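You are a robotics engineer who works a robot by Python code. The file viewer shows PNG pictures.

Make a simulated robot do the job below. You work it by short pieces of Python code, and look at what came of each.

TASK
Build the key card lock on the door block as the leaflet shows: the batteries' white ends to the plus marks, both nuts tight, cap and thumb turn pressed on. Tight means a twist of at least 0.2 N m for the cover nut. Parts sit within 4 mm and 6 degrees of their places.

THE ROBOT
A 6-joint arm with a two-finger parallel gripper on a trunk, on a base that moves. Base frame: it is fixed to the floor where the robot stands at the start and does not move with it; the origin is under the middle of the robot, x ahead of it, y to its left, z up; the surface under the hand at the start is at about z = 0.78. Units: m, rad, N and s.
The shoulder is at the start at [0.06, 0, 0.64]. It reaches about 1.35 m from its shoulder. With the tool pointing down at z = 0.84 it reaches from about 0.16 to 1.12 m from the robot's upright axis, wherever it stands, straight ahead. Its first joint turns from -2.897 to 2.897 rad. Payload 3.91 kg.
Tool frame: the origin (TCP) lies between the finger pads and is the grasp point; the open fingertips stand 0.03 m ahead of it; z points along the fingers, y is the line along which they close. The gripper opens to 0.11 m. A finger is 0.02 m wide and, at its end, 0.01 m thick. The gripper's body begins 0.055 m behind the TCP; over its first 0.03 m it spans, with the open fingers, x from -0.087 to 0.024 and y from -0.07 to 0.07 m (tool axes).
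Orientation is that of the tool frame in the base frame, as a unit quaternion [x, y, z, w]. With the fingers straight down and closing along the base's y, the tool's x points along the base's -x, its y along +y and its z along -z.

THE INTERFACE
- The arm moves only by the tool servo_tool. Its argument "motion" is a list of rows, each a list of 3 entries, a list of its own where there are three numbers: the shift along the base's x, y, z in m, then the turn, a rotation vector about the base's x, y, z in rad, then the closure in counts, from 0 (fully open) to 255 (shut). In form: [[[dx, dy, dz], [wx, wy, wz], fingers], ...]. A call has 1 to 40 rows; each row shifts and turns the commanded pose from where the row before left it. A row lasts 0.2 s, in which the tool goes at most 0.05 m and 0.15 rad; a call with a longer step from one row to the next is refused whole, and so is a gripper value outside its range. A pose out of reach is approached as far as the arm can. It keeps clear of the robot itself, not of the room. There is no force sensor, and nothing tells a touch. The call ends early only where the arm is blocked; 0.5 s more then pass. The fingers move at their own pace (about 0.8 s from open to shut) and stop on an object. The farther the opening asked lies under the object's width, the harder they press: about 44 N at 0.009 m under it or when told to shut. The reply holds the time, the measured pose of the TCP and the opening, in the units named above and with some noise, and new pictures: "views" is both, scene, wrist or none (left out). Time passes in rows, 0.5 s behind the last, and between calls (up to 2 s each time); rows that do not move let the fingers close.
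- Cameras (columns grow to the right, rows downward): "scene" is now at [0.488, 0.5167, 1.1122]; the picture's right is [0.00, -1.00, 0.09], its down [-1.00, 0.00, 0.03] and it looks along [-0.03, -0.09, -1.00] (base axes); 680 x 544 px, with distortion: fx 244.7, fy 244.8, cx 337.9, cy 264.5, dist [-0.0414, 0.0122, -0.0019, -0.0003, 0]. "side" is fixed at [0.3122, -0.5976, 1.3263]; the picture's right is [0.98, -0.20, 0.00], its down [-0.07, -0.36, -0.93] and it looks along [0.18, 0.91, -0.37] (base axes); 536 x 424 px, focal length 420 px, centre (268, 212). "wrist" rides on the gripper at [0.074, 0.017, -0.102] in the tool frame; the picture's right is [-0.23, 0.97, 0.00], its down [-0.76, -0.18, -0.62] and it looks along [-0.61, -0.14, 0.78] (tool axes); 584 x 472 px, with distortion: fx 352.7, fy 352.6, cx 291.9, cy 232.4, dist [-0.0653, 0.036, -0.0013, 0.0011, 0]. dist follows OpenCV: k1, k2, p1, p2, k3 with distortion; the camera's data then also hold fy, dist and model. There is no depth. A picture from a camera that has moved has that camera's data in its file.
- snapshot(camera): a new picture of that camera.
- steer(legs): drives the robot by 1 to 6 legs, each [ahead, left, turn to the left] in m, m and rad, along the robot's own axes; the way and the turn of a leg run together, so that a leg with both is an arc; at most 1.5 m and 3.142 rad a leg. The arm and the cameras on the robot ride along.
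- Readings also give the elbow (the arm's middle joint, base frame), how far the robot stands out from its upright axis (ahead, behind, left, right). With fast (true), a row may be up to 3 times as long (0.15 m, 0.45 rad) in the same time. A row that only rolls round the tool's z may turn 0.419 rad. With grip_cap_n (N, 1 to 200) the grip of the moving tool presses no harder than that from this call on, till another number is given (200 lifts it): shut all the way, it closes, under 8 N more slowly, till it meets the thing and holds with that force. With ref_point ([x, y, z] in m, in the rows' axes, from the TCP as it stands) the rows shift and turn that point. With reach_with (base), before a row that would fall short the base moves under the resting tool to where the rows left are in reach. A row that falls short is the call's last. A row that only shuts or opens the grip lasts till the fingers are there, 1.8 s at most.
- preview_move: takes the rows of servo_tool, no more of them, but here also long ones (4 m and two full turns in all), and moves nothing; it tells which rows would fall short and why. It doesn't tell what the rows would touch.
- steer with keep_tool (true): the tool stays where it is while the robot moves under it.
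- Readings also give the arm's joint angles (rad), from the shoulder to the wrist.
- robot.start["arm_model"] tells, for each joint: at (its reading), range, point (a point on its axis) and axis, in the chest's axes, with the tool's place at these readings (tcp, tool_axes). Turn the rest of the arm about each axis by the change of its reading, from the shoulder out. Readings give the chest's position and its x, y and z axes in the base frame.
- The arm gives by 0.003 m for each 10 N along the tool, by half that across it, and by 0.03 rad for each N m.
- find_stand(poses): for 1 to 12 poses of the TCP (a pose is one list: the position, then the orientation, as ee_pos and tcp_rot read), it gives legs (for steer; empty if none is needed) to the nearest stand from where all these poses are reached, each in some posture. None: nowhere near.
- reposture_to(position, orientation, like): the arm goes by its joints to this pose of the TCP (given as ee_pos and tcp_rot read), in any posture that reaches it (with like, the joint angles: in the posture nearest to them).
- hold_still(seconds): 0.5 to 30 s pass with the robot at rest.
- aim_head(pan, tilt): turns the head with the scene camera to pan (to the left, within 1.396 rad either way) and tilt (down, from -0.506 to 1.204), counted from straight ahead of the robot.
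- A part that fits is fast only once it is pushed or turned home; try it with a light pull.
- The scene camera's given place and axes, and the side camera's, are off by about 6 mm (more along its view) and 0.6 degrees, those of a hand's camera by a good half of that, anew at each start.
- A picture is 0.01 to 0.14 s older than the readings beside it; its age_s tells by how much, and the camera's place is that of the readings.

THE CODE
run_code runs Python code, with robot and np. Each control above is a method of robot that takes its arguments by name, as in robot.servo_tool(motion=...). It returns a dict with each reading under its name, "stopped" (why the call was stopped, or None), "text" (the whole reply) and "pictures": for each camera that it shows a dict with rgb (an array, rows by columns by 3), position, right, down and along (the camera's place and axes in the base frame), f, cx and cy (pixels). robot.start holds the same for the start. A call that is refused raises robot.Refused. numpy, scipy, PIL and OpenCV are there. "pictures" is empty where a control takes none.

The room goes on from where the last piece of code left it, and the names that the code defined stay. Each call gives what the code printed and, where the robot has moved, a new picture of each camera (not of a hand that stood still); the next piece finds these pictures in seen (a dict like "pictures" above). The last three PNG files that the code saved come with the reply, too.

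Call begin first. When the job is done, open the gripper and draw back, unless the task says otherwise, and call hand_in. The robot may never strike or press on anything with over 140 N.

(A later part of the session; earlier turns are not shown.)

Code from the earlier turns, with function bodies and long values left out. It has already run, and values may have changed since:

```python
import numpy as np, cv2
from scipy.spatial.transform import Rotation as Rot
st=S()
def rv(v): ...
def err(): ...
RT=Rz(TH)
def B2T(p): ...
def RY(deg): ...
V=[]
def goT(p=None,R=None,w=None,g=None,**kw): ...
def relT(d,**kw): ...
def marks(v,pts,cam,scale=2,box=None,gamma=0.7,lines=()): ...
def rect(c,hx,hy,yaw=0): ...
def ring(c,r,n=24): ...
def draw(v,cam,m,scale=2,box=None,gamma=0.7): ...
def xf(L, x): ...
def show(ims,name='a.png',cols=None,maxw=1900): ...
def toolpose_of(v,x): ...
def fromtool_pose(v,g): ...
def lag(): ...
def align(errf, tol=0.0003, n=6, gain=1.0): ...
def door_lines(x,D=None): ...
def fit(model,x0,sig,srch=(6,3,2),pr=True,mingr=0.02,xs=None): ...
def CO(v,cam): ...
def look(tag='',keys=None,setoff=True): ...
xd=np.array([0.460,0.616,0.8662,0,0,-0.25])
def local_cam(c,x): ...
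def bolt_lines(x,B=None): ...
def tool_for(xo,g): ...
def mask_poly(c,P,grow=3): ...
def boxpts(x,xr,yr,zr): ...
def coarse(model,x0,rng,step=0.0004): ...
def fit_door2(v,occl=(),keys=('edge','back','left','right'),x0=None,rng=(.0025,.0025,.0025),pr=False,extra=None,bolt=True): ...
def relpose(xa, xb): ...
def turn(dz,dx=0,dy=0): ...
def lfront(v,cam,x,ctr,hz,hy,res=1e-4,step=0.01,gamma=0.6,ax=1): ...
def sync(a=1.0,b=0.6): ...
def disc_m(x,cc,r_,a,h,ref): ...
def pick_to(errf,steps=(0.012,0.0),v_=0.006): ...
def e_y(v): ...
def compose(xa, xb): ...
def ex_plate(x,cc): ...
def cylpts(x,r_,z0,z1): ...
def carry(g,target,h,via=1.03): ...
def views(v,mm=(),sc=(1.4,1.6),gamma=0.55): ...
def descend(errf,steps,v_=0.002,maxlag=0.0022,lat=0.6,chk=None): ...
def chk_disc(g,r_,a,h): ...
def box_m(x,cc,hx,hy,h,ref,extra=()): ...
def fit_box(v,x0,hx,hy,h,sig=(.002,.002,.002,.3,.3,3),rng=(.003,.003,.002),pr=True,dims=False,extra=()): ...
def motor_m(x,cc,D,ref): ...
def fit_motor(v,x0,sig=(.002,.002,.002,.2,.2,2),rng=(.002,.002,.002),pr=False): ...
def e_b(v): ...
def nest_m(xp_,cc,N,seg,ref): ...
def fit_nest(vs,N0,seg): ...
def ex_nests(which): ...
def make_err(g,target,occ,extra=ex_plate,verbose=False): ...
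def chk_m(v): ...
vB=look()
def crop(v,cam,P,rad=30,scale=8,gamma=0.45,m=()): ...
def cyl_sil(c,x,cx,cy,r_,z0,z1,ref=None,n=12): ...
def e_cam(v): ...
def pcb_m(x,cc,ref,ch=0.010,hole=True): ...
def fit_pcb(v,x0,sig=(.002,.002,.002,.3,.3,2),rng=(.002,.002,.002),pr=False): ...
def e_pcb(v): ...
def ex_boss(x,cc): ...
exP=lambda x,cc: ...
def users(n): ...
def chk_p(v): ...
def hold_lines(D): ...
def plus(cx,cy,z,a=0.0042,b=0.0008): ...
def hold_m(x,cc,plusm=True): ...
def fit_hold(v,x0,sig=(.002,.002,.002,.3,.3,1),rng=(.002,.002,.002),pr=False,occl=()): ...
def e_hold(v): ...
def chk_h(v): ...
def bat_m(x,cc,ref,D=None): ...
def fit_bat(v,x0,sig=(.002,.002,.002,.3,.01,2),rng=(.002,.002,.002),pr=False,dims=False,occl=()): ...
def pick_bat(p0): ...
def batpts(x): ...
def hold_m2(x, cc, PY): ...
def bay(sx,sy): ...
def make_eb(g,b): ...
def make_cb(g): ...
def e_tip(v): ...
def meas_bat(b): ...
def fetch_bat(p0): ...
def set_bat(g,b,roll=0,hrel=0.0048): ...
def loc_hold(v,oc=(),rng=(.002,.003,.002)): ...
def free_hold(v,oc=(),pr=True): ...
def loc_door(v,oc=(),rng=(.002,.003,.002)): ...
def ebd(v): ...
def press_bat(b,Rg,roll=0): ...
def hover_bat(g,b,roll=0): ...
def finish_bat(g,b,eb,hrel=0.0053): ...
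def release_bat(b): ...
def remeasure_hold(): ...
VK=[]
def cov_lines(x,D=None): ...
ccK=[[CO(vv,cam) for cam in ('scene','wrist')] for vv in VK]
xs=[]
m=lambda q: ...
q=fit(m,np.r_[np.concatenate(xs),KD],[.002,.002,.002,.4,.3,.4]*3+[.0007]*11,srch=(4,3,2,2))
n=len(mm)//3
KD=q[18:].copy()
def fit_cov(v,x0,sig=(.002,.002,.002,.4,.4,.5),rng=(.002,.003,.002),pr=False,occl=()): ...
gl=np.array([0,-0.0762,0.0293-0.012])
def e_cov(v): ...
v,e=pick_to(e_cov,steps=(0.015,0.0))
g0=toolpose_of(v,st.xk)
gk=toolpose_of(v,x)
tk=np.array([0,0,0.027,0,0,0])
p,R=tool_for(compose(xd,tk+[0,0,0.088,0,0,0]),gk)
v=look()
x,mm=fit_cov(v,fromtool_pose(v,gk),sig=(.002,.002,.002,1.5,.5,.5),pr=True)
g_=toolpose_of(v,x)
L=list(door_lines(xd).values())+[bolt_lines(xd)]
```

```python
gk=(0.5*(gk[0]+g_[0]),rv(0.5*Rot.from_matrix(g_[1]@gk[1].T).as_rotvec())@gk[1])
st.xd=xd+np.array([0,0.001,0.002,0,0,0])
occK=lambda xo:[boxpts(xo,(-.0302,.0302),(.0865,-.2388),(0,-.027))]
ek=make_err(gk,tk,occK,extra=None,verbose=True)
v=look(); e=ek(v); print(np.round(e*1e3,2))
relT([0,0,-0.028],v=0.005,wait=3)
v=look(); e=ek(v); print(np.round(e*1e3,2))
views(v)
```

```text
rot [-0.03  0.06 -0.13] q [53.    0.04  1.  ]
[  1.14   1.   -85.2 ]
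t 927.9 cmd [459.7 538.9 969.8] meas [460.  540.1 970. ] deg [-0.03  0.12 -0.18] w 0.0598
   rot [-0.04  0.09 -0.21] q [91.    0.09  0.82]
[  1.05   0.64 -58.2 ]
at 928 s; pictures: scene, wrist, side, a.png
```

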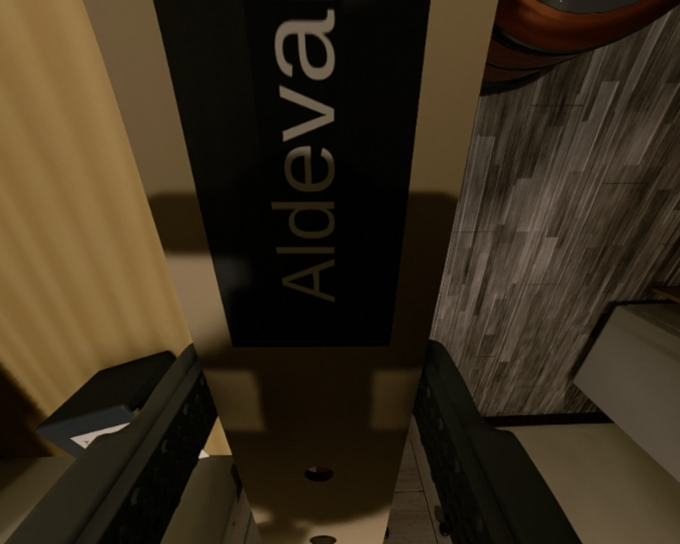

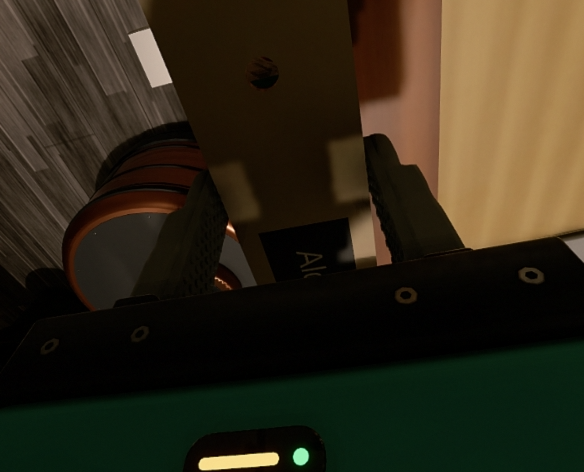

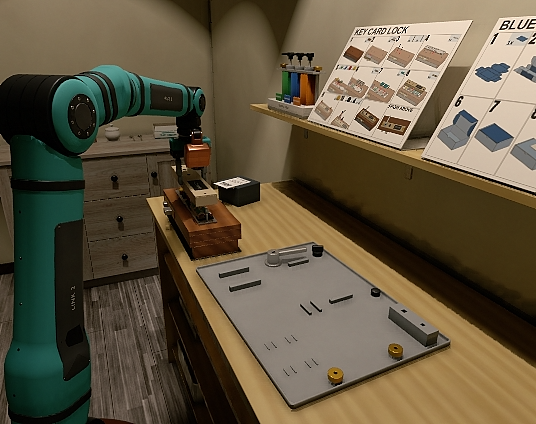

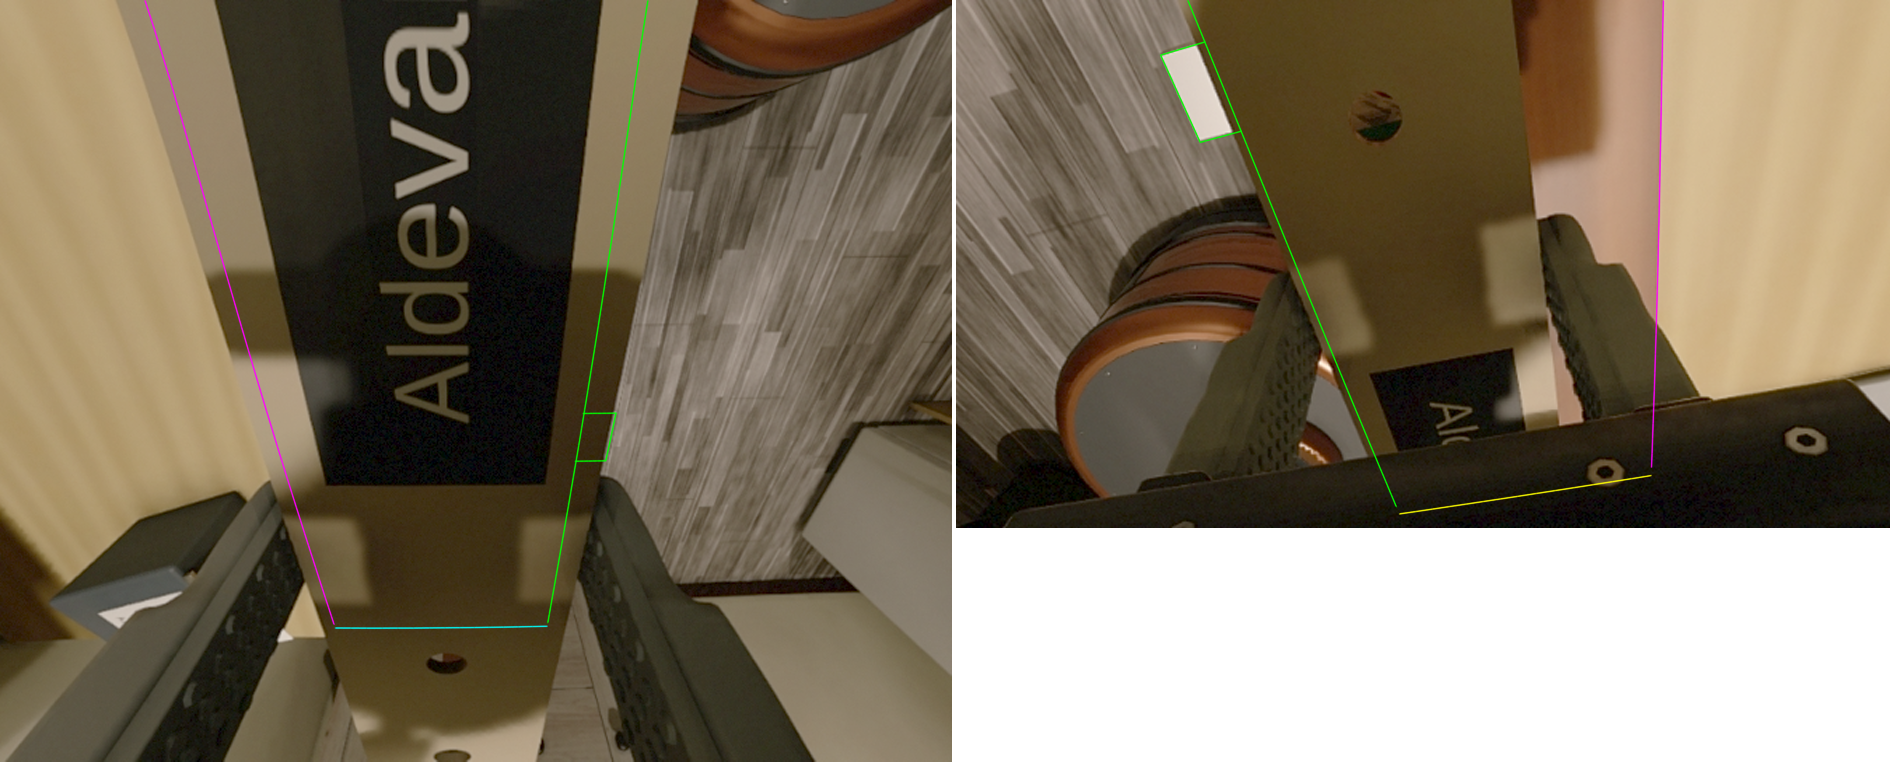

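```python
cand=[q for q in V if 'xd' in q and 'mm' in q and abs(B2T(q['p'])[1]-0.55)<0.045 and B2T(q['p'])[2]>0.925 and 'wrist' in q and q['w']>0.025 and q['w']<0.055 and (RT.T@q['R'])[1,0]>0.95]+[vB]
print(len(cand))
for q in cand[-8:]:
    xf_,mm=fit_door2(q,[],extra=ex_nests([2]),x0=np.r_[q['xd'][:3],xd[3:]],rng=(.001,.001,.001)); qq=fit.q
    xo=fromtool_pose(q,gk); xr,mm=fit_door2(q,occK(xo),x0=np.r_[xf_[:3]+[.0005,-.0005,.0005],xd[3:]],rng=(.003,.003,.004))
    print(np.round(B2T(q['p']),3),np.round(qq,2),np.round(fit.q,2),'bias',np.round((xr-xf_)*[1e3,1e3,1e3,1,1,1],2), 'at stud2',np.round((xf([[0,-.2245,.04]],xr)[0]-xf([[0,-.2245,.04]],xf_)[0])*1e3,2))
```

```text
25
[0.459 0.525 0.94 ] [949.     0.51   0.6 ] [268.     0.17   0.82] bias [ 0.07  0.08  0.   -0.01  0.08 -0.  ] at stud2 [0.12 0.09 0.05]
[0.459 0.525 0.94 ] [844.     0.4    0.65] [228.     0.13   0.96] bias [-0.18  0.02  0.12  0.06 -0.12  0.02] at stud2 [-0.19 -0.03 -0.12]
[0.459 0.525 0.94 ] [876.     0.45   0.62] [256.     0.15   0.91] bias [ 0.2   0.16  0.04 -0.03  0.16 -0.04] at stud2 [0.18 0.18 0.16]
[0.459 0.525 0.936] [917.     0.42   0.63] [269.     0.13   0.99] bias [ 0.1   0.07  0.07  0.02  0.09 -0.  ] at stud2 [ 0.16  0.06 -0.01]
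[0.459 0.525 0.933] [907.     0.54   0.58] [289.     0.15   0.87] bias [0.08 0.03 0.09 0.02 0.09 0.  ] at stud2 [ 0.16  0.01 -0.  ]
[0.459 0.525 0.929] [917.     0.49   0.63] [290.     0.12   0.86] bias [0.26 0.03 0.18 0.03 0.27 0.01] at stud2 [0.47 0.   0.06]
[0.462 0.585 0.966] [912.    0.2   0.9] [147.     0.18   0.86] bias [-0.26  0.69  1.14  0.16  0.21  0.14] at stud2 [0.43 0.58 0.54]
[0.462 0.552 0.94 ] [912.     0.24   0.87] [336.     0.25   0.82] bias [-0.08 -0.11 -0.17 -0.03 -0.05  0.03] at stud2 [ 0.02 -0.09 -0.08]
at 928 s; pictures: none, as the robot has not moved
```

```python
def chk_k(v):
    x0=fromtool_pose(v,gk); x,mm=fit_cov(v,x0,sig=(.001,.001,.002,2,1,.5),rng=(0,0,0)); q=relpose(x,x0); v['mh']=mm
    print('      in hand',np.round(q[:3]*1e3,1),np.round(q[3:],2),'tool tilt',np.round(np.degrees(B2T(err()[1])),2))
    return not(abs(q[3])>0.7)
v,e,ok=align(ek,tol=0.0005,gain=0.6)
v,e,ok=descend(ek,[0.007]); 
v,e,ok=align(ek,tol=0.0004,gain=0.6)
v,e,ok=descend(ek,[0.002,0.002,0.002,0.002,0.002],chk=chk_k,lat=0.4,maxlag=0.0018)
views(v,v.get('mh',[]))
```

```text
rot [-0.04  0.09 -0.2 ] q [91.    0.1   0.82]
   err mm [  1.05   0.62 -58.22]
   rot [-0.04  0.09 -0.2 ] q [91.    0.07  0.84]
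   err mm [  0.91   0.88 -57.96]
   rot [-0.04  0.1  -0.22] q [95.    0.08  0.81]
   err mm [ -0.5    0.25 -58.36]
   rot [-0.04  0.1  -0.22] q [95.    0.08  0.81]
   rot [-0.03  0.1  -0.2 ] q [130.     0.21   0.72]
   down 7.0: err mm [ -0.01  -0.4  -50.81] lag -0.5 w 0.0598
   rot [-0.03  0.11 -0.2 ] q [131.     0.2    0.71]
   err mm [ -0.04  -0.42 -50.79]
   rot [-0.03  0.1  -0.2 ] q [130.     0.19   0.72]
   err mm [ -0.03  -0.43 -50.8 ]
   rot [-0.02  0.1  -0.17] q [129.     0.17   0.75]
   err mm [  0.85  -0.2  -50.49]
   rot [-0.03  0.11 -0.23] q [132.     0.18   0.75]
   err mm [ -0.44   0.37 -50.95]
   rot [-0.03  0.11 -0.23] q [132.     0.18   0.75]
   err mm [ -0.43   0.34 -50.94]
   rot [-0.02  0.1  -0.18] q [129.     0.17   0.74]
   err mm [  0.47   0.54 -50.64]
   rot [-0.02  0.1  -0.19] q [129.     0.16   0.73]
   rot [-0.05  0.13 -0.23] q [132.     0.28   0.82]
   down 2.0: err mm [  0.21   0.25 -49.36] lag 0.8 w 0.0598
      in hand [-0.   0.1  0. ] [-0.   -0.04 -0.  ] tool tilt [-0.03  0.12 -0.18]
   rot [-0.06  0.15 -0.27] q [136.     0.22   0.79]
   down 2.0: err mm [ -0.1    0.4  -46.89] lag -0.1 w 0.0598
      in hand [ 0.   0.1 -0. ] [-0.01 -0.05 -0.01] tool tilt [-0.03  0.12 -0.18]
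   rot [-0.06  0.16 -0.27] q [135.     0.23   0.79]
   down 2.0: err mm [  0.54  -0.17 -44.43] lag -0.5 w 0.0598
      in hand [-0.1  0.  -0.1] [-0.18 -0.64  0.04] tool tilt [-0.03  0.12 -0.18]
   rot [-0.1  0.  -0.2] q [191.     0.16   0.83]
   down 2.0: err mm [  0.49  -0.59 -42.75] lag 0.1 w 0.0598
      in hand [-0.  0. -0.] [-0.02 -0.15 -0.01] tool tilt [-0.03  0.12 -0.18]
   rot [-0.09 -0.01 -0.18] q [242.     0.12   0.85]
   down 2.0: err mm [  0.39  -0.29 -40.13] lag -0.6 w 0.0598
      in hand [-0.  0. -0.] [-0.01 -0.08 -0.01] tool tilt [-0.03  0.12 -0.18]
at 943 s; pictures: scene, wrist, side, a.png
```

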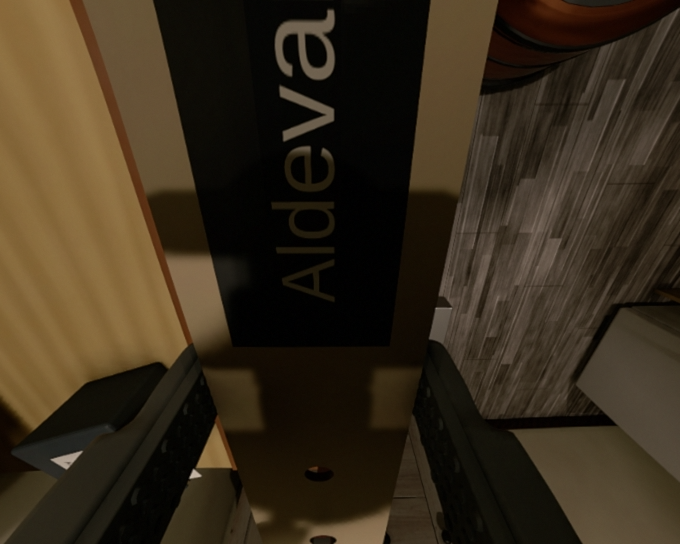

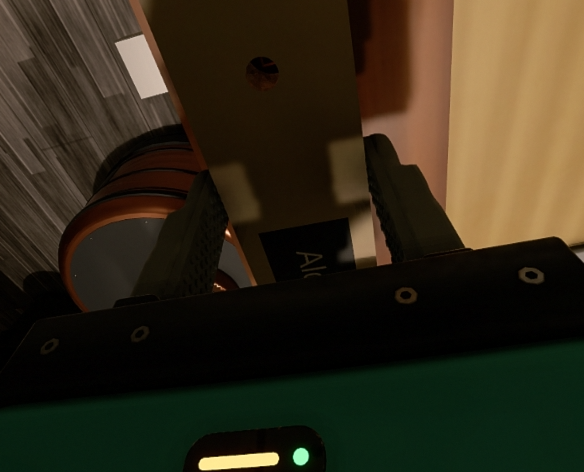

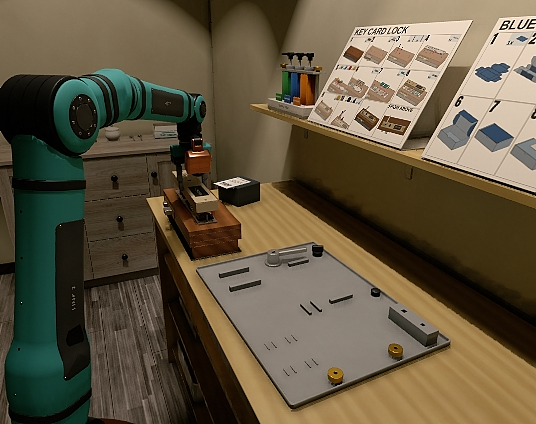

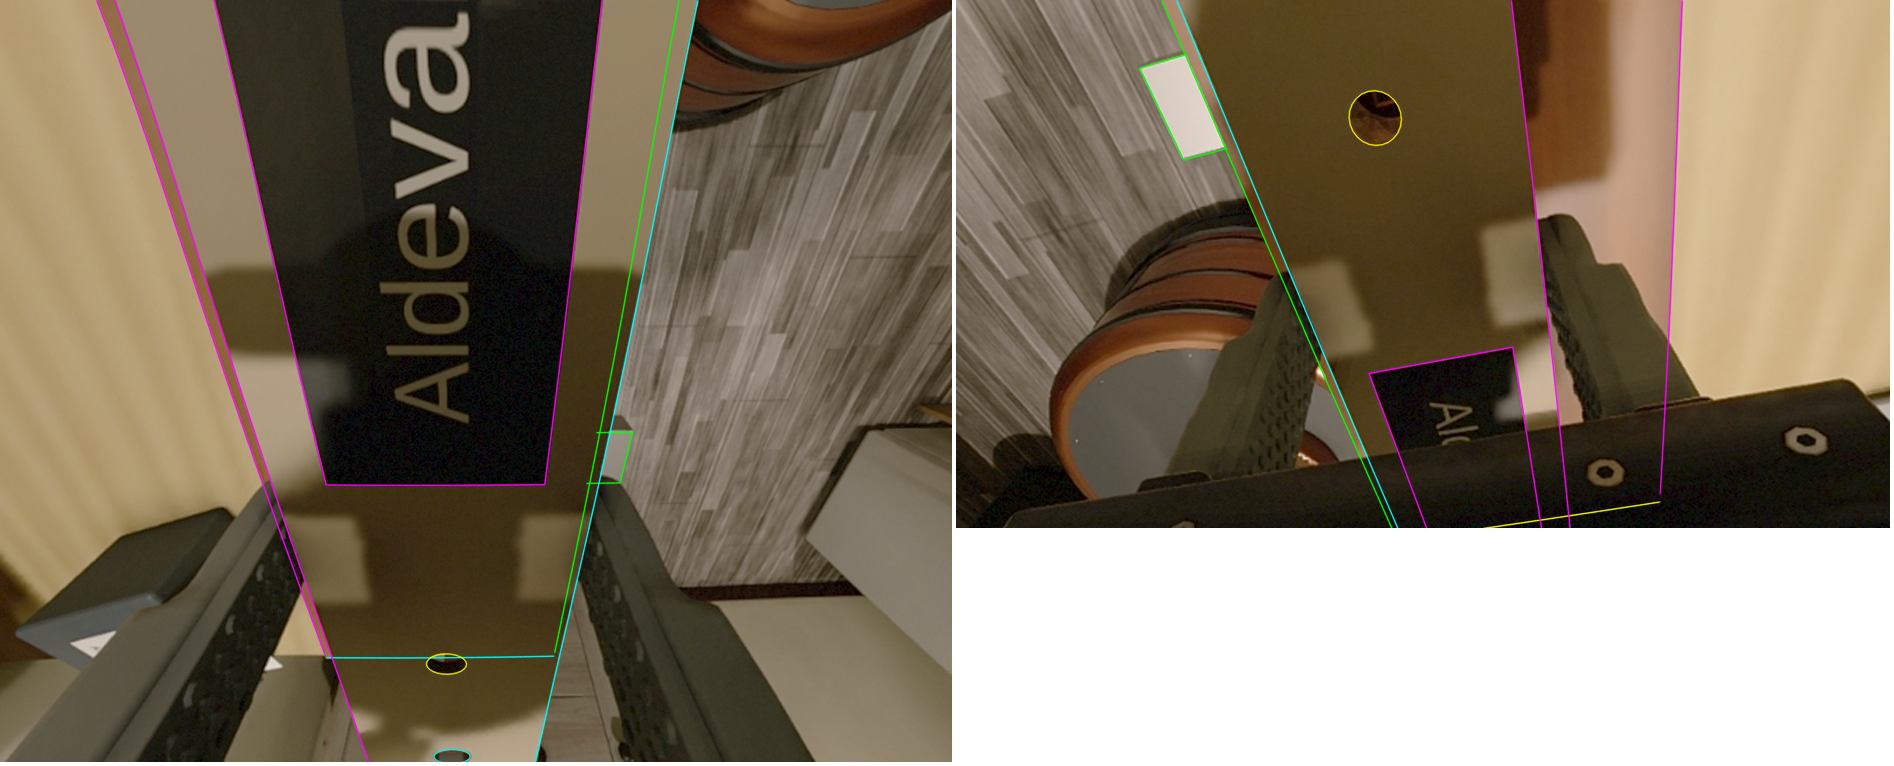

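```python
ek0=make_err(gk,tk,occK,extra=None)
def ek(v):
    e=ek0(v); xt=compose(v['xd'],tk); P=np.array([[0,0.072,0],[0,-0.2245,0]]); d=xf(P,xt)-xf(P,v['xo']); v['d']=d
    return d.mean(0)
goT(R=turn(0.15),wait=1,q=True)
v,e,ok=descend(ek,[0.005,0.007,0.006],lat=0.6,maxlag=0.0018); print(np.round(v['d']*1e3,2),v['fq'])
v,e,ok=align(ek,tol=0.00035,gain=0.55); print(np.round(v['d']*1e3,2),v['fq']); chk_k(v)
views(v,v.get('mh',[]))
```

```text
down 5.0: err mm [  0.35  -0.51 -35.12] lag -0.2 w 0.0598
   down 7.0: err mm [ -0.16   0.17 -28.27] lag 0.1 w 0.0598
   down 6.0: err mm [ -0.53   0.82 -22.44] lag 0.2 w 0.0598
[[ -1.05   0.83 -22.15]
 [ -0.     0.82 -22.74]] (323, np.float64(0.14649225425377366), np.float64(0.8297213622291022))
   err mm [ -0.53   0.81 -22.51]
   err mm [  0.32   0.06 -22.19]
[[ -0.2    0.07 -21.89]
 [  0.85   0.06 -22.48]] (326, np.float64(0.14367511421819246), np.float64(0.8466257668711656))
      in hand [ 0.   0.1 -0. ] [-0.01 -0.05 -0.01] tool tilt [-0.03  0.12 -0.33]
at 950 s; pictures: scene, wrist, side, a.png
```

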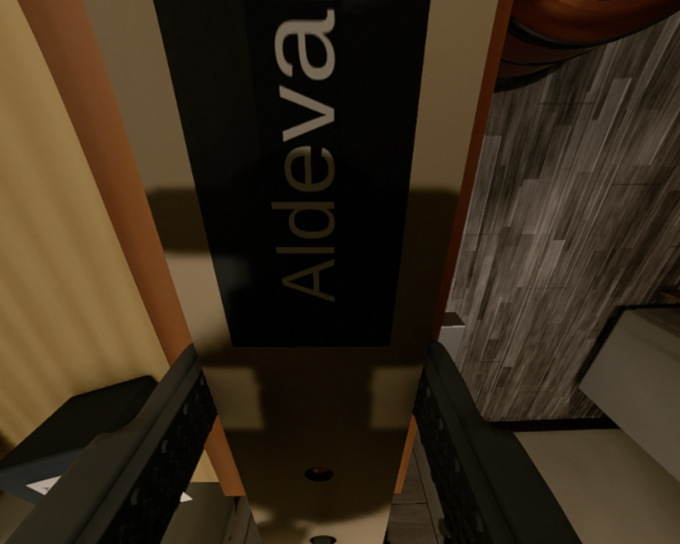

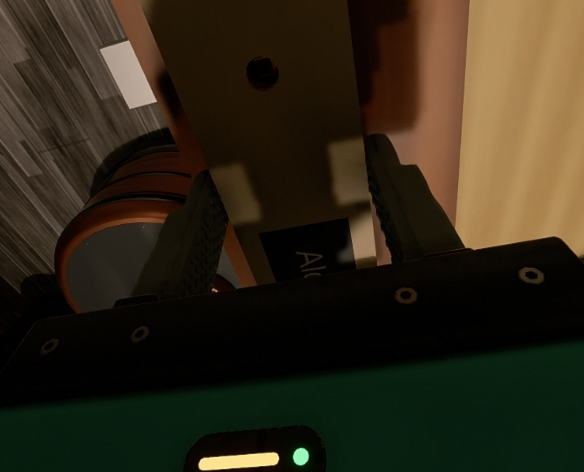

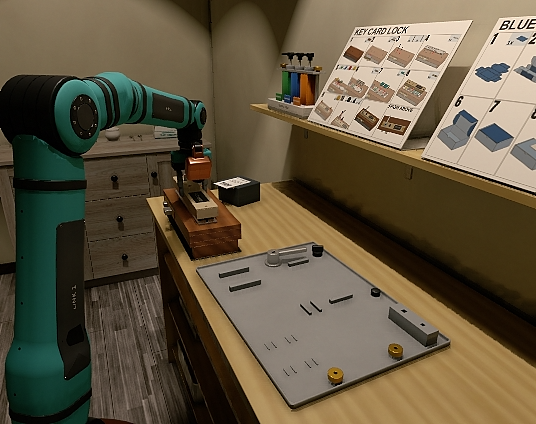

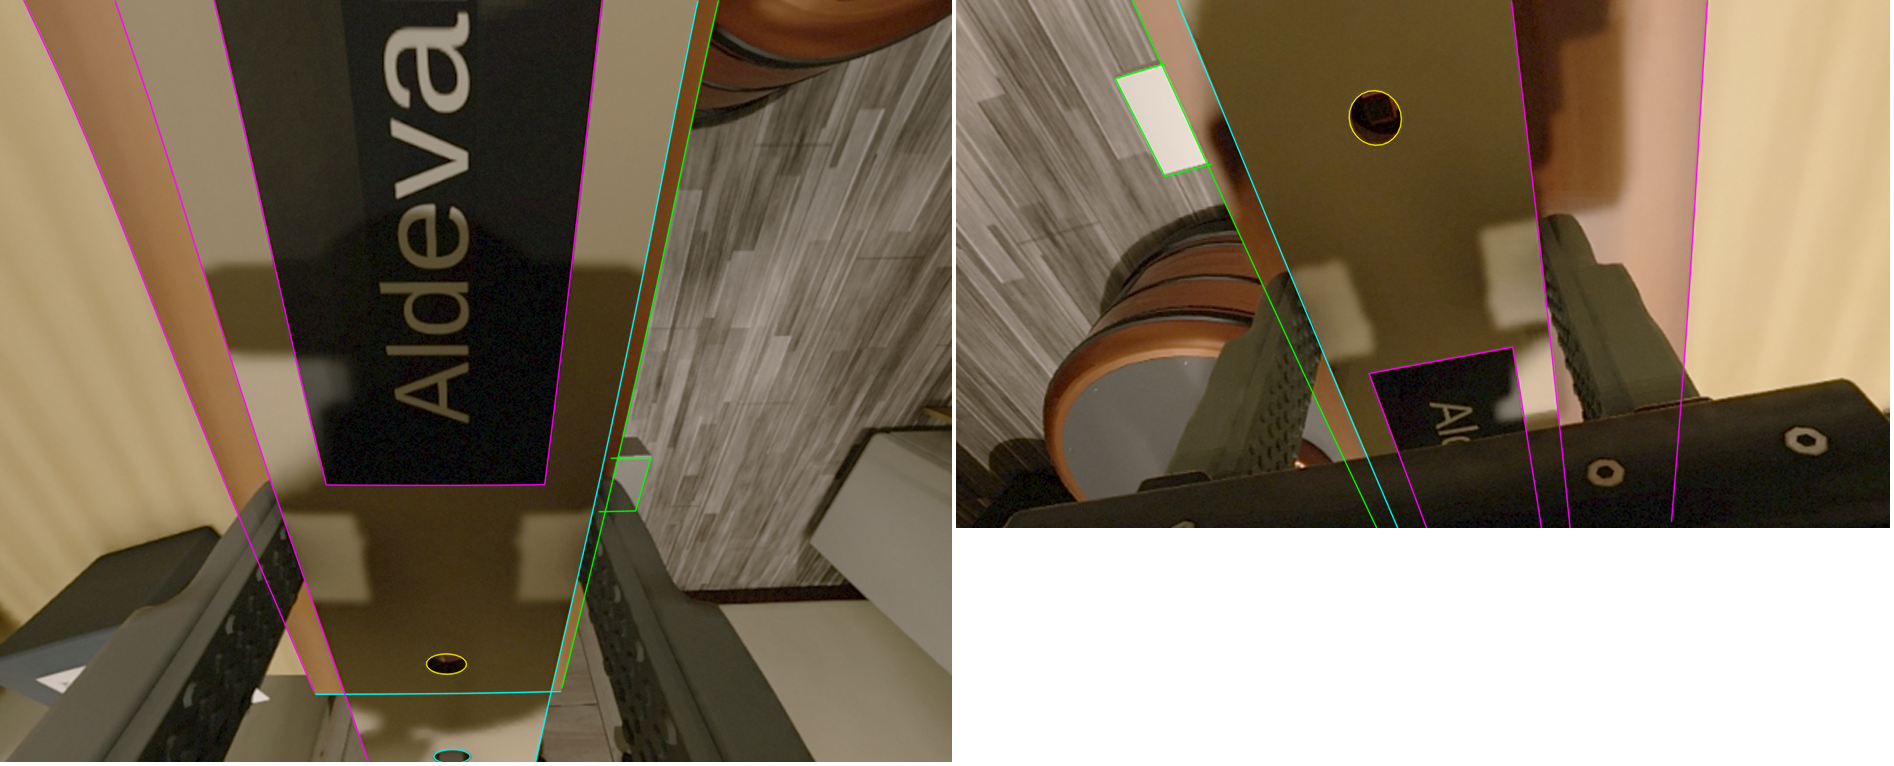

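```python
v,e,ok=descend(ek,[0.0025,0.002,0.002,0.002,0.002,0.002],chk=chk_k,lat=0.5,maxlag=0.0018); print(np.round(v['d']*1e3,2),v['fq'])
views(v,v.get('mh',[]))
```

```text
down 2.5: err mm [  0.21   0.39 -19.58] lag -0.1 w 0.0598
      in hand [ 0.  0. -0.] [-0.01 -0.07 -0.01] tool tilt [-0.03  0.12 -0.33]
   down 2.0: err mm [  0.07   0.1  -17.89] lag 0.2 w 0.0598
      in hand [-0.  0.  0.] [-0.01 -0.07 -0.  ] tool tilt [-0.03  0.12 -0.33]
   down 2.0: err mm [  0.14   0.41 -16.53] lag 0.8 w 0.0598
      in hand [-0.  0.  0.] [-0.01 -0.06 -0.  ] tool tilt [-0.03  0.12 -0.33]
   down 2.0: err mm [  0.08  -0.04 -14.09] lag -0.1 w 0.0598
      in hand [0. 0. 0.] [-0.01 -0.07 -0.01] tool tilt [-0.03  0.12 -0.33]
   down 2.0: err mm [ -0.     0.27 -11.54] lag -0.6 w 0.0598
      in hand [0.  0.1 0. ] [-0.01 -0.08 -0.01] tool tilt [-0.03  0.12 -0.33]
   down 2.0: err mm [-0.29 -0.18 -9.67] lag -0.2 w 0.0598
      in hand [ 0.   0.1 -0. ] [-0.02 -0.06 -0.01] tool tilt [-0.03  0.12 -0.33]
[[-0.71 -0.17 -9.39]
 [ 0.14 -0.18 -9.95]] (317, np.float64(0.1182257102589316), np.float64(0.8517350157728707))
at 957 s; pictures: scene, wrist, side, a.png
```

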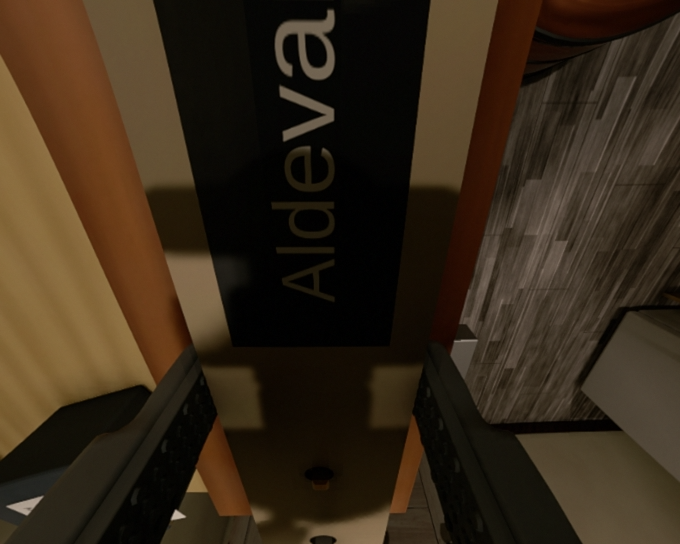

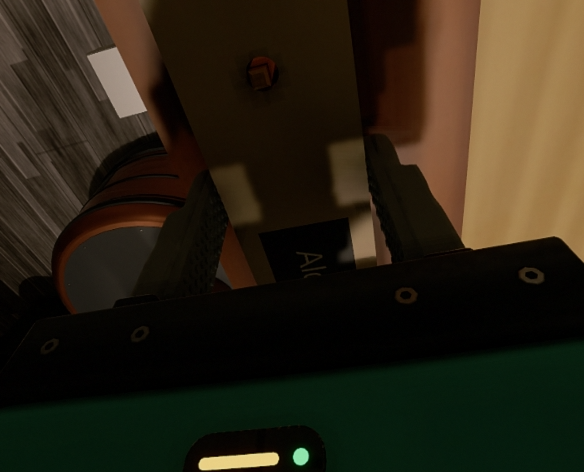

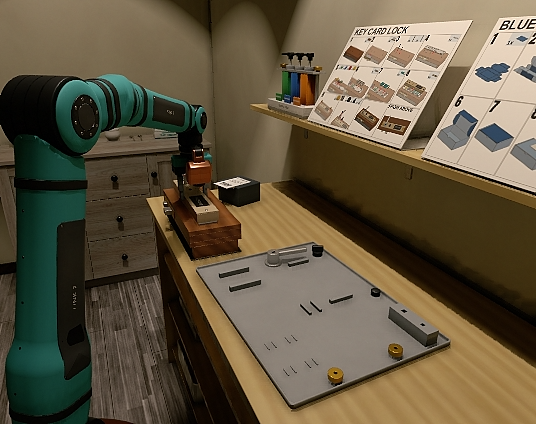

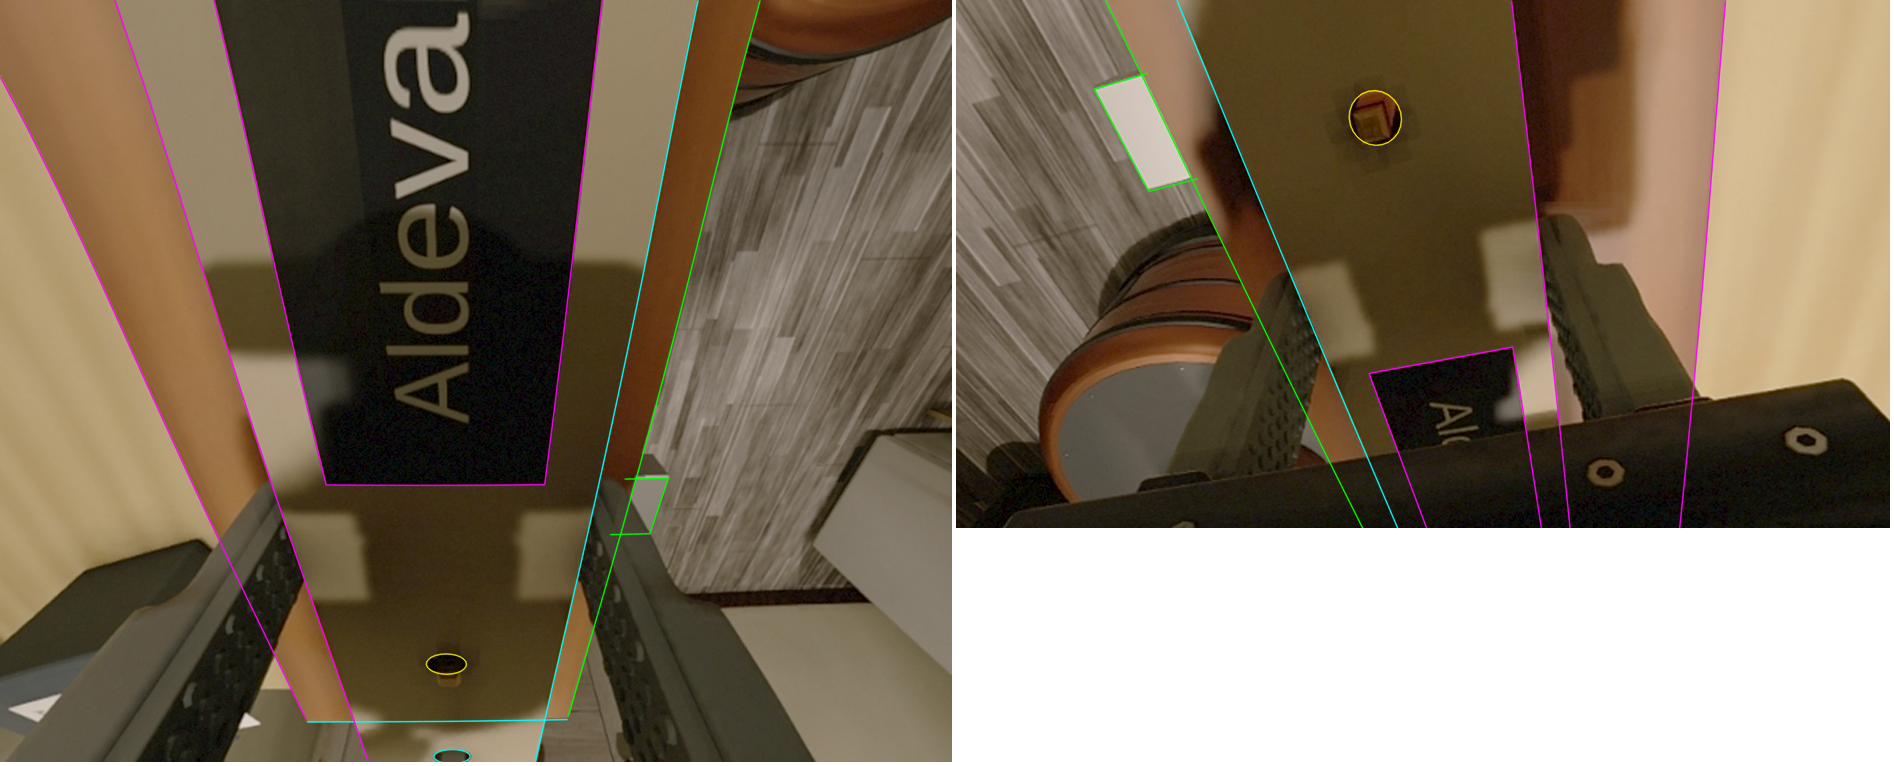

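```python
tk=np.array([-0.0003,-0.0003,0.027,0,0,0]); ek0=make_err(gk,tk,occK,extra=None)
v,e,ok=descend(ek,[0.003,0.002,0.002,0.0015,0.0015,0.0015],chk=chk_k,lat=0.5,maxlag=0.0018); print(np.round(v['d']*1e3,2),v['fq'],np.round(lag()*1e3,1))
```

```text
down 3.0: err mm [-0.05 -0.03 -6.94] lag 0.3 w 0.0598
      in hand [ 0.   0.1 -0. ] [-0.02 -0.04 -0.01] tool tilt [-0.03  0.12 -0.33]
   down 2.0: err mm [-0.16 -0.69 -4.4 ] lag -0.4 w 0.0598
      in hand [ 0.   0.1 -0. ] [-0.02 -0.02 -0.01] tool tilt [-0.03  0.12 -0.33]
   down 2.0: err mm [-0.3  -0.37 -2.85] lag 0.2 w 0.0598
      in hand [ 0.   0.1 -0. ] [-0.02 -0.05 -0.01] tool tilt [-0.03  0.12 -0.33]
   down 1.5: err mm [-0.31 -0.11 -2.02] lag 0.8 w 0.0598
      in hand [ 0.   0.1 -0. ] [-0.04 -0.06 -0.01] tool tilt [ 0.06  0.19 -0.4 ]
   down 1.5: err mm [ 0.5   0.07 -1.92] lag 1.8 w 0.0598
      in hand [ 0.   0.1 -0. ] [-0.04 -0.03 -0.01] tool tilt [ 0.06  0.19 -0.4 ]
   down 1.5: err mm [-0.02  0.08 -1.9 ] lag 2.4 w 0.0598
      in hand [-0.   0.1  0.1] [ 0.03 -0.02 -0.  ] tool tilt [-0.1   0.21 -0.33]
   BLOCKED
[[-0.49  0.09 -1.64]
 [ 0.44  0.08 -2.16]] (308, np.float64(0.1203269954423474), np.float64(0.8798701298701299)) [-1.  -1.1  3.3]
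at 964 s; pictures: scene, wrist, side
```

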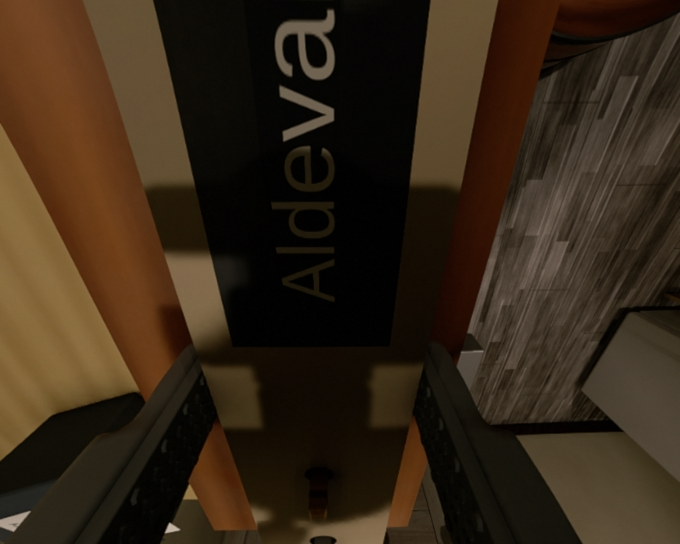

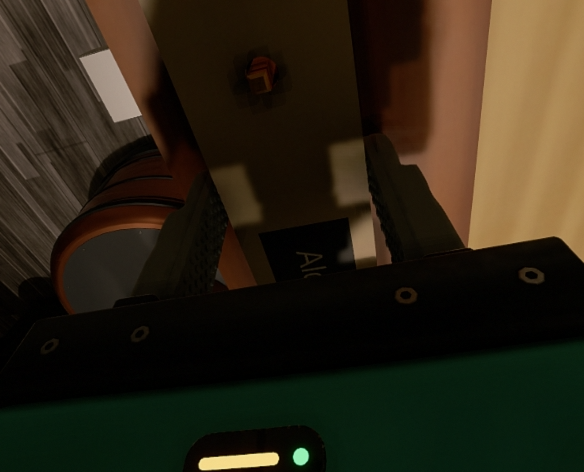

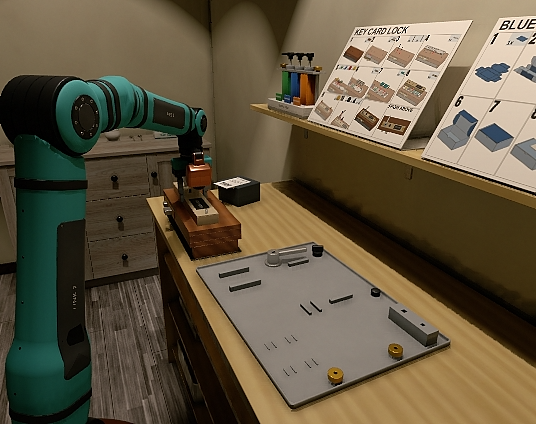

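```python
relT([0,0,0.002],v=0.001,wait=1,q=True)
goT(w=0.074,wait=3)
relT([0,0,0.075],v=0.01,wait=2)
v=look(); x,mm=fit_door2(v,occK(compose(st.xd,tk)),x0=st.xd,rng=(.003,.003,.004),pr=True); v['xd']=x; v['mm']=mm
xk,m2=fit_cov(v,compose(x,tk+[0,0,.002,0,0,0]),pr=True); print(np.round(relpose(xk,x)*[1e3,1e3,1e3,1,1,1],2)); XK=relpose(xk,x)
goT([0.47,0.54,1.0],v=0.02,wait=0,q=True)
goT([0.50,0.54,1.0],RY(0),v=0.02,ws=0.12,wait=1,q=True,w=0.09)
goT([0.50,0.54,0.945],v=0.012,wait=3,q=True)
v=look(); xk,m2=fit_cov(v,compose(st.xd,XK),rng=(.004,.004,.004),pr=True); v['mm']=m2
cc=[CO(v,cam) for cam in ('scene','wrist')]
mb=lambda h:[(c,xf([[s_*KD[0],y,-h[0]] for y in np.linspace(.08,-.23,9)],xk)) for c in cc for s_ in (1,-1) if local_cam(c,xk)[0]*s_>0.04]
h=fit(mb,[0.0275],[.002],srch=(3,2,2)); 
show([draw(v,'scene',[],2.6,(0,200,680,420),0.5),draw(v,'scene',mb(h),2.6,(0,200,680,420),0.5)],cols=1)
```

```text
t 966.1 cmd [461.4 539.8 912.8] meas [461.9 540.1 913.1] deg [-0.1   0.21 -0.4 ] w 0.0749
t 968.4 cmd [461.4 539.8 987.8] meas [459.7 540.8 987.6] deg [-0.1   0.21 -0.4 ] w 0.0749
fit n 482 med px 0.13 inl 0.83 x [ 0.4629  0.6174  0.8678 -0.0218 -0.1913 -0.3436]
fit n 808 med px 0.09 inl 0.95 x [ 0.4635  0.6173  0.897   0.0547 -0.0408 -0.5196]
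[ 0.64 -0.09 29.28  0.08  0.15 -0.18]
fit n 735 med px 0.12 inl 0.93 x [ 0.4618  0.6181  0.8984  0.1834  0.0543 -0.5102]
fit n 197 med px 0.43 inl 0.59 x [0.0288]
at 975 s; pictures: scene, wrist, side, a.png
```

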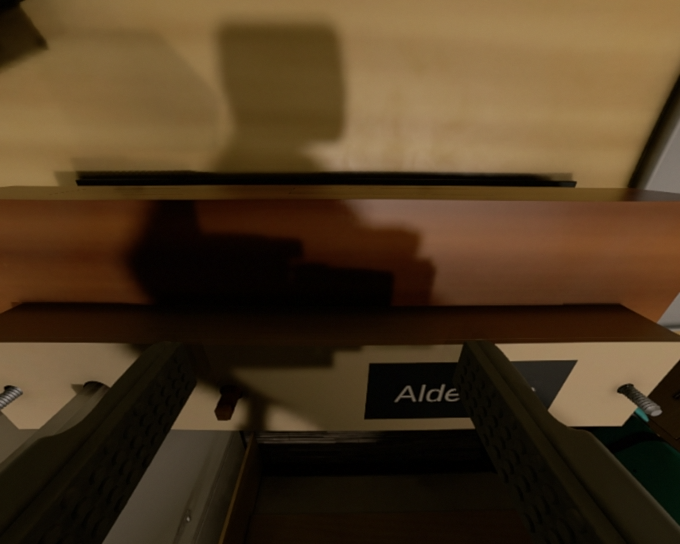

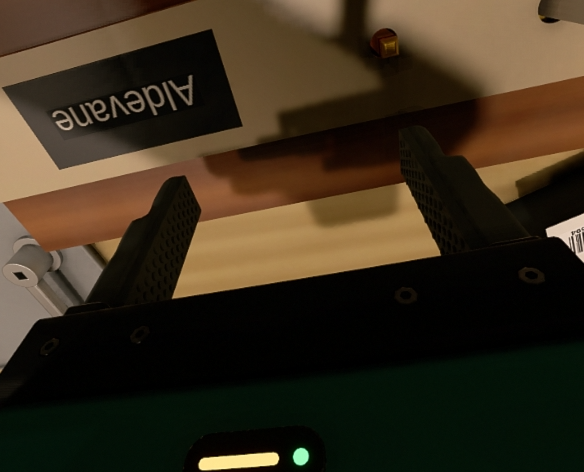

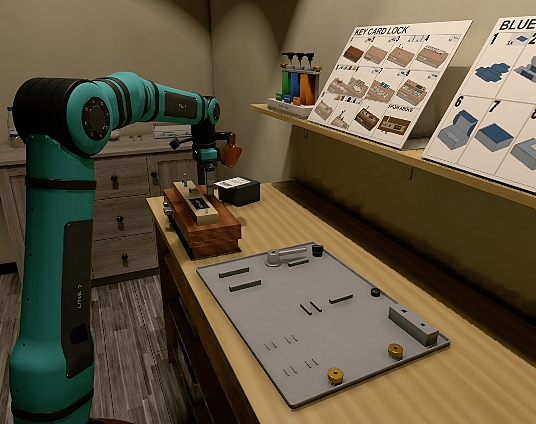

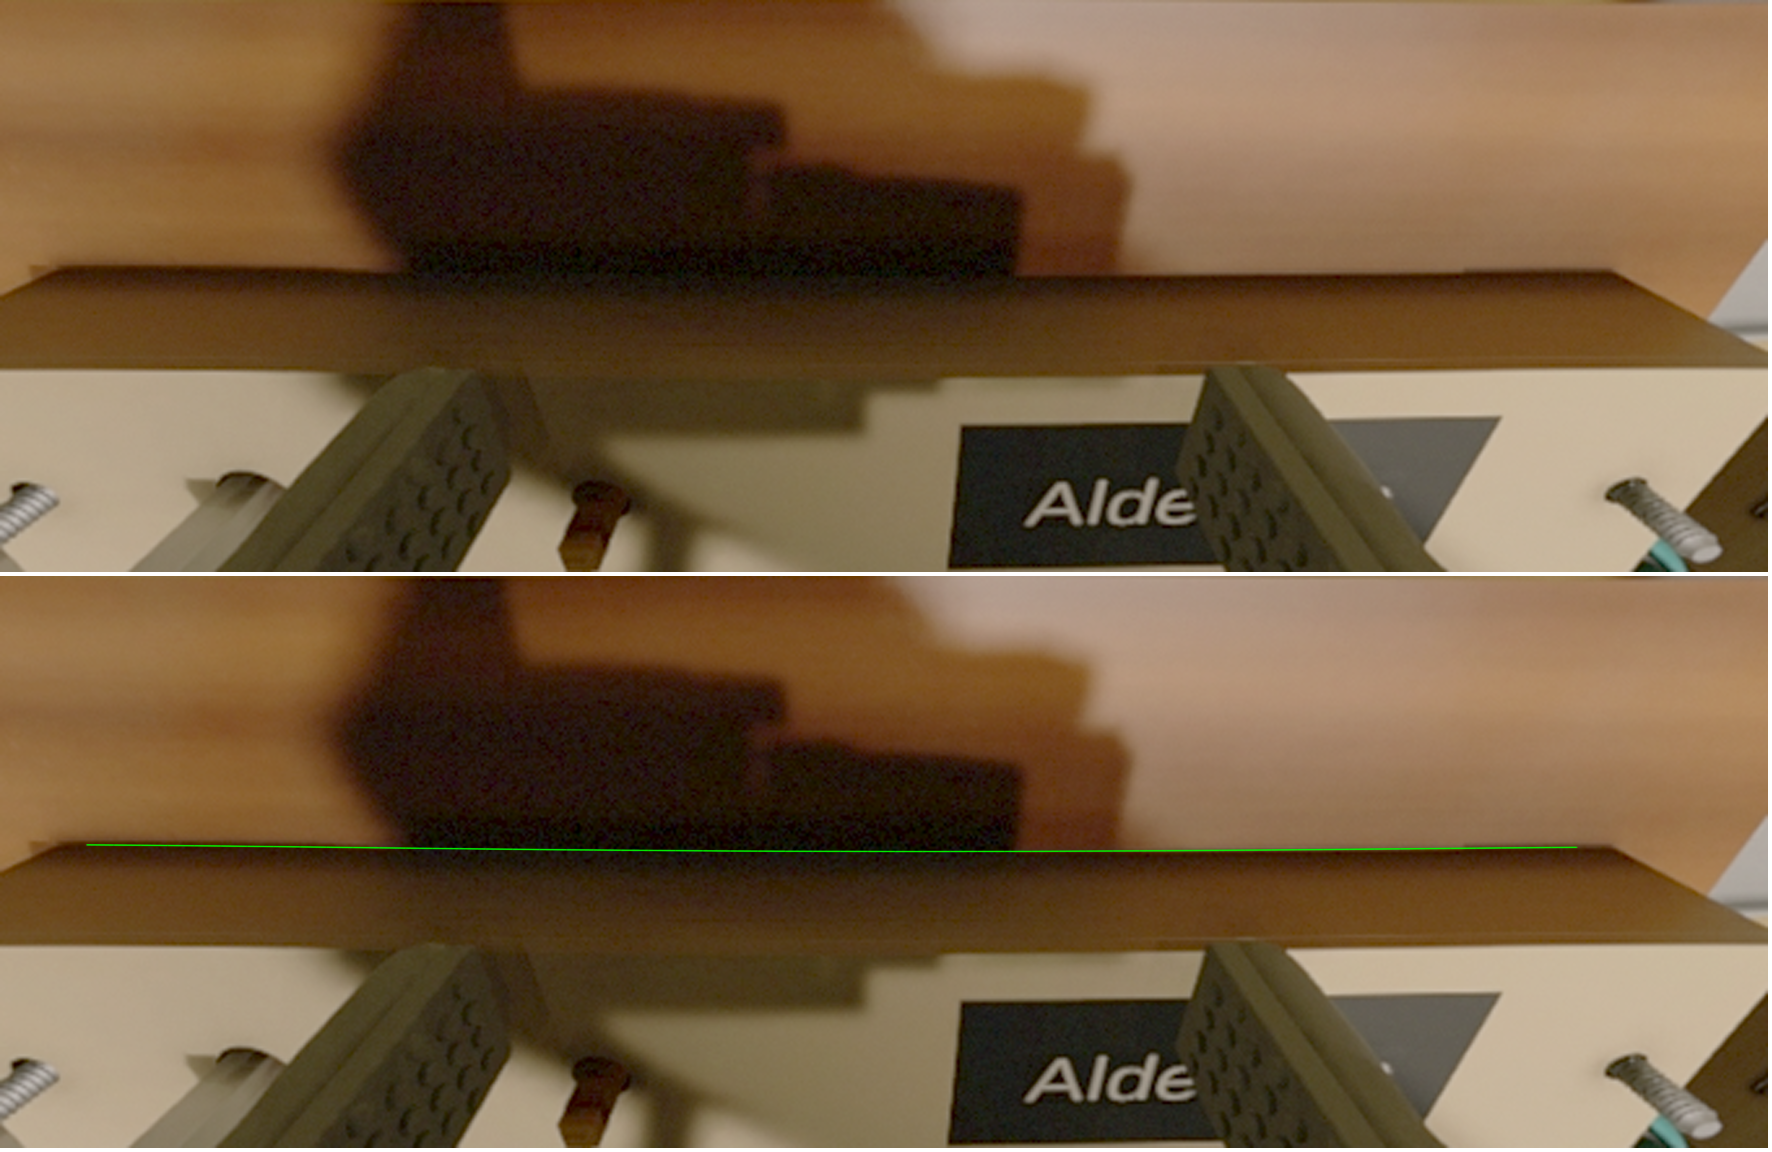

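```python
XK=np.array([0.0006,-0.0001,0.0291,0,0,-0.18])
goT([0.50,0.52,1.02],v=0.02,wait=0,q=True)
goT([0.52,0.1,1.0],RY(-90),v=0.035,ws=0.12,wait=0,q=True,w=0.04)
goT([0.522,-0.172,0.90],v=0.03,wait=1,q=True); sync()
goT([0.522,-0.172,0.85],v=0.015,wait=3)
v=look()
x=np.array([0.522,-0.172,0.8006,0,0,0])
mm=[(CO(v,cam),xf(ring([0,0,z],0.015),x)) for cam in ('scene','wrist') for z in (0,)]
show([crop(v,'scene',x[:3]-[0,0,.005],rad=55,scale=8,gamma=0.5,m=mm),crop(v,'wrist',x[:3]-[0,0,.005],rad=55,scale=8,gamma=0.5,m=mm)])
```

```text
t 984.5 cmd [ 522. -172.  850.] meas [ 520.9 -169.9  848.4] deg [-0.02 -0.08 -0.09] w 0.0401
at 985 s; pictures: scene, wrist, side, a.png
```

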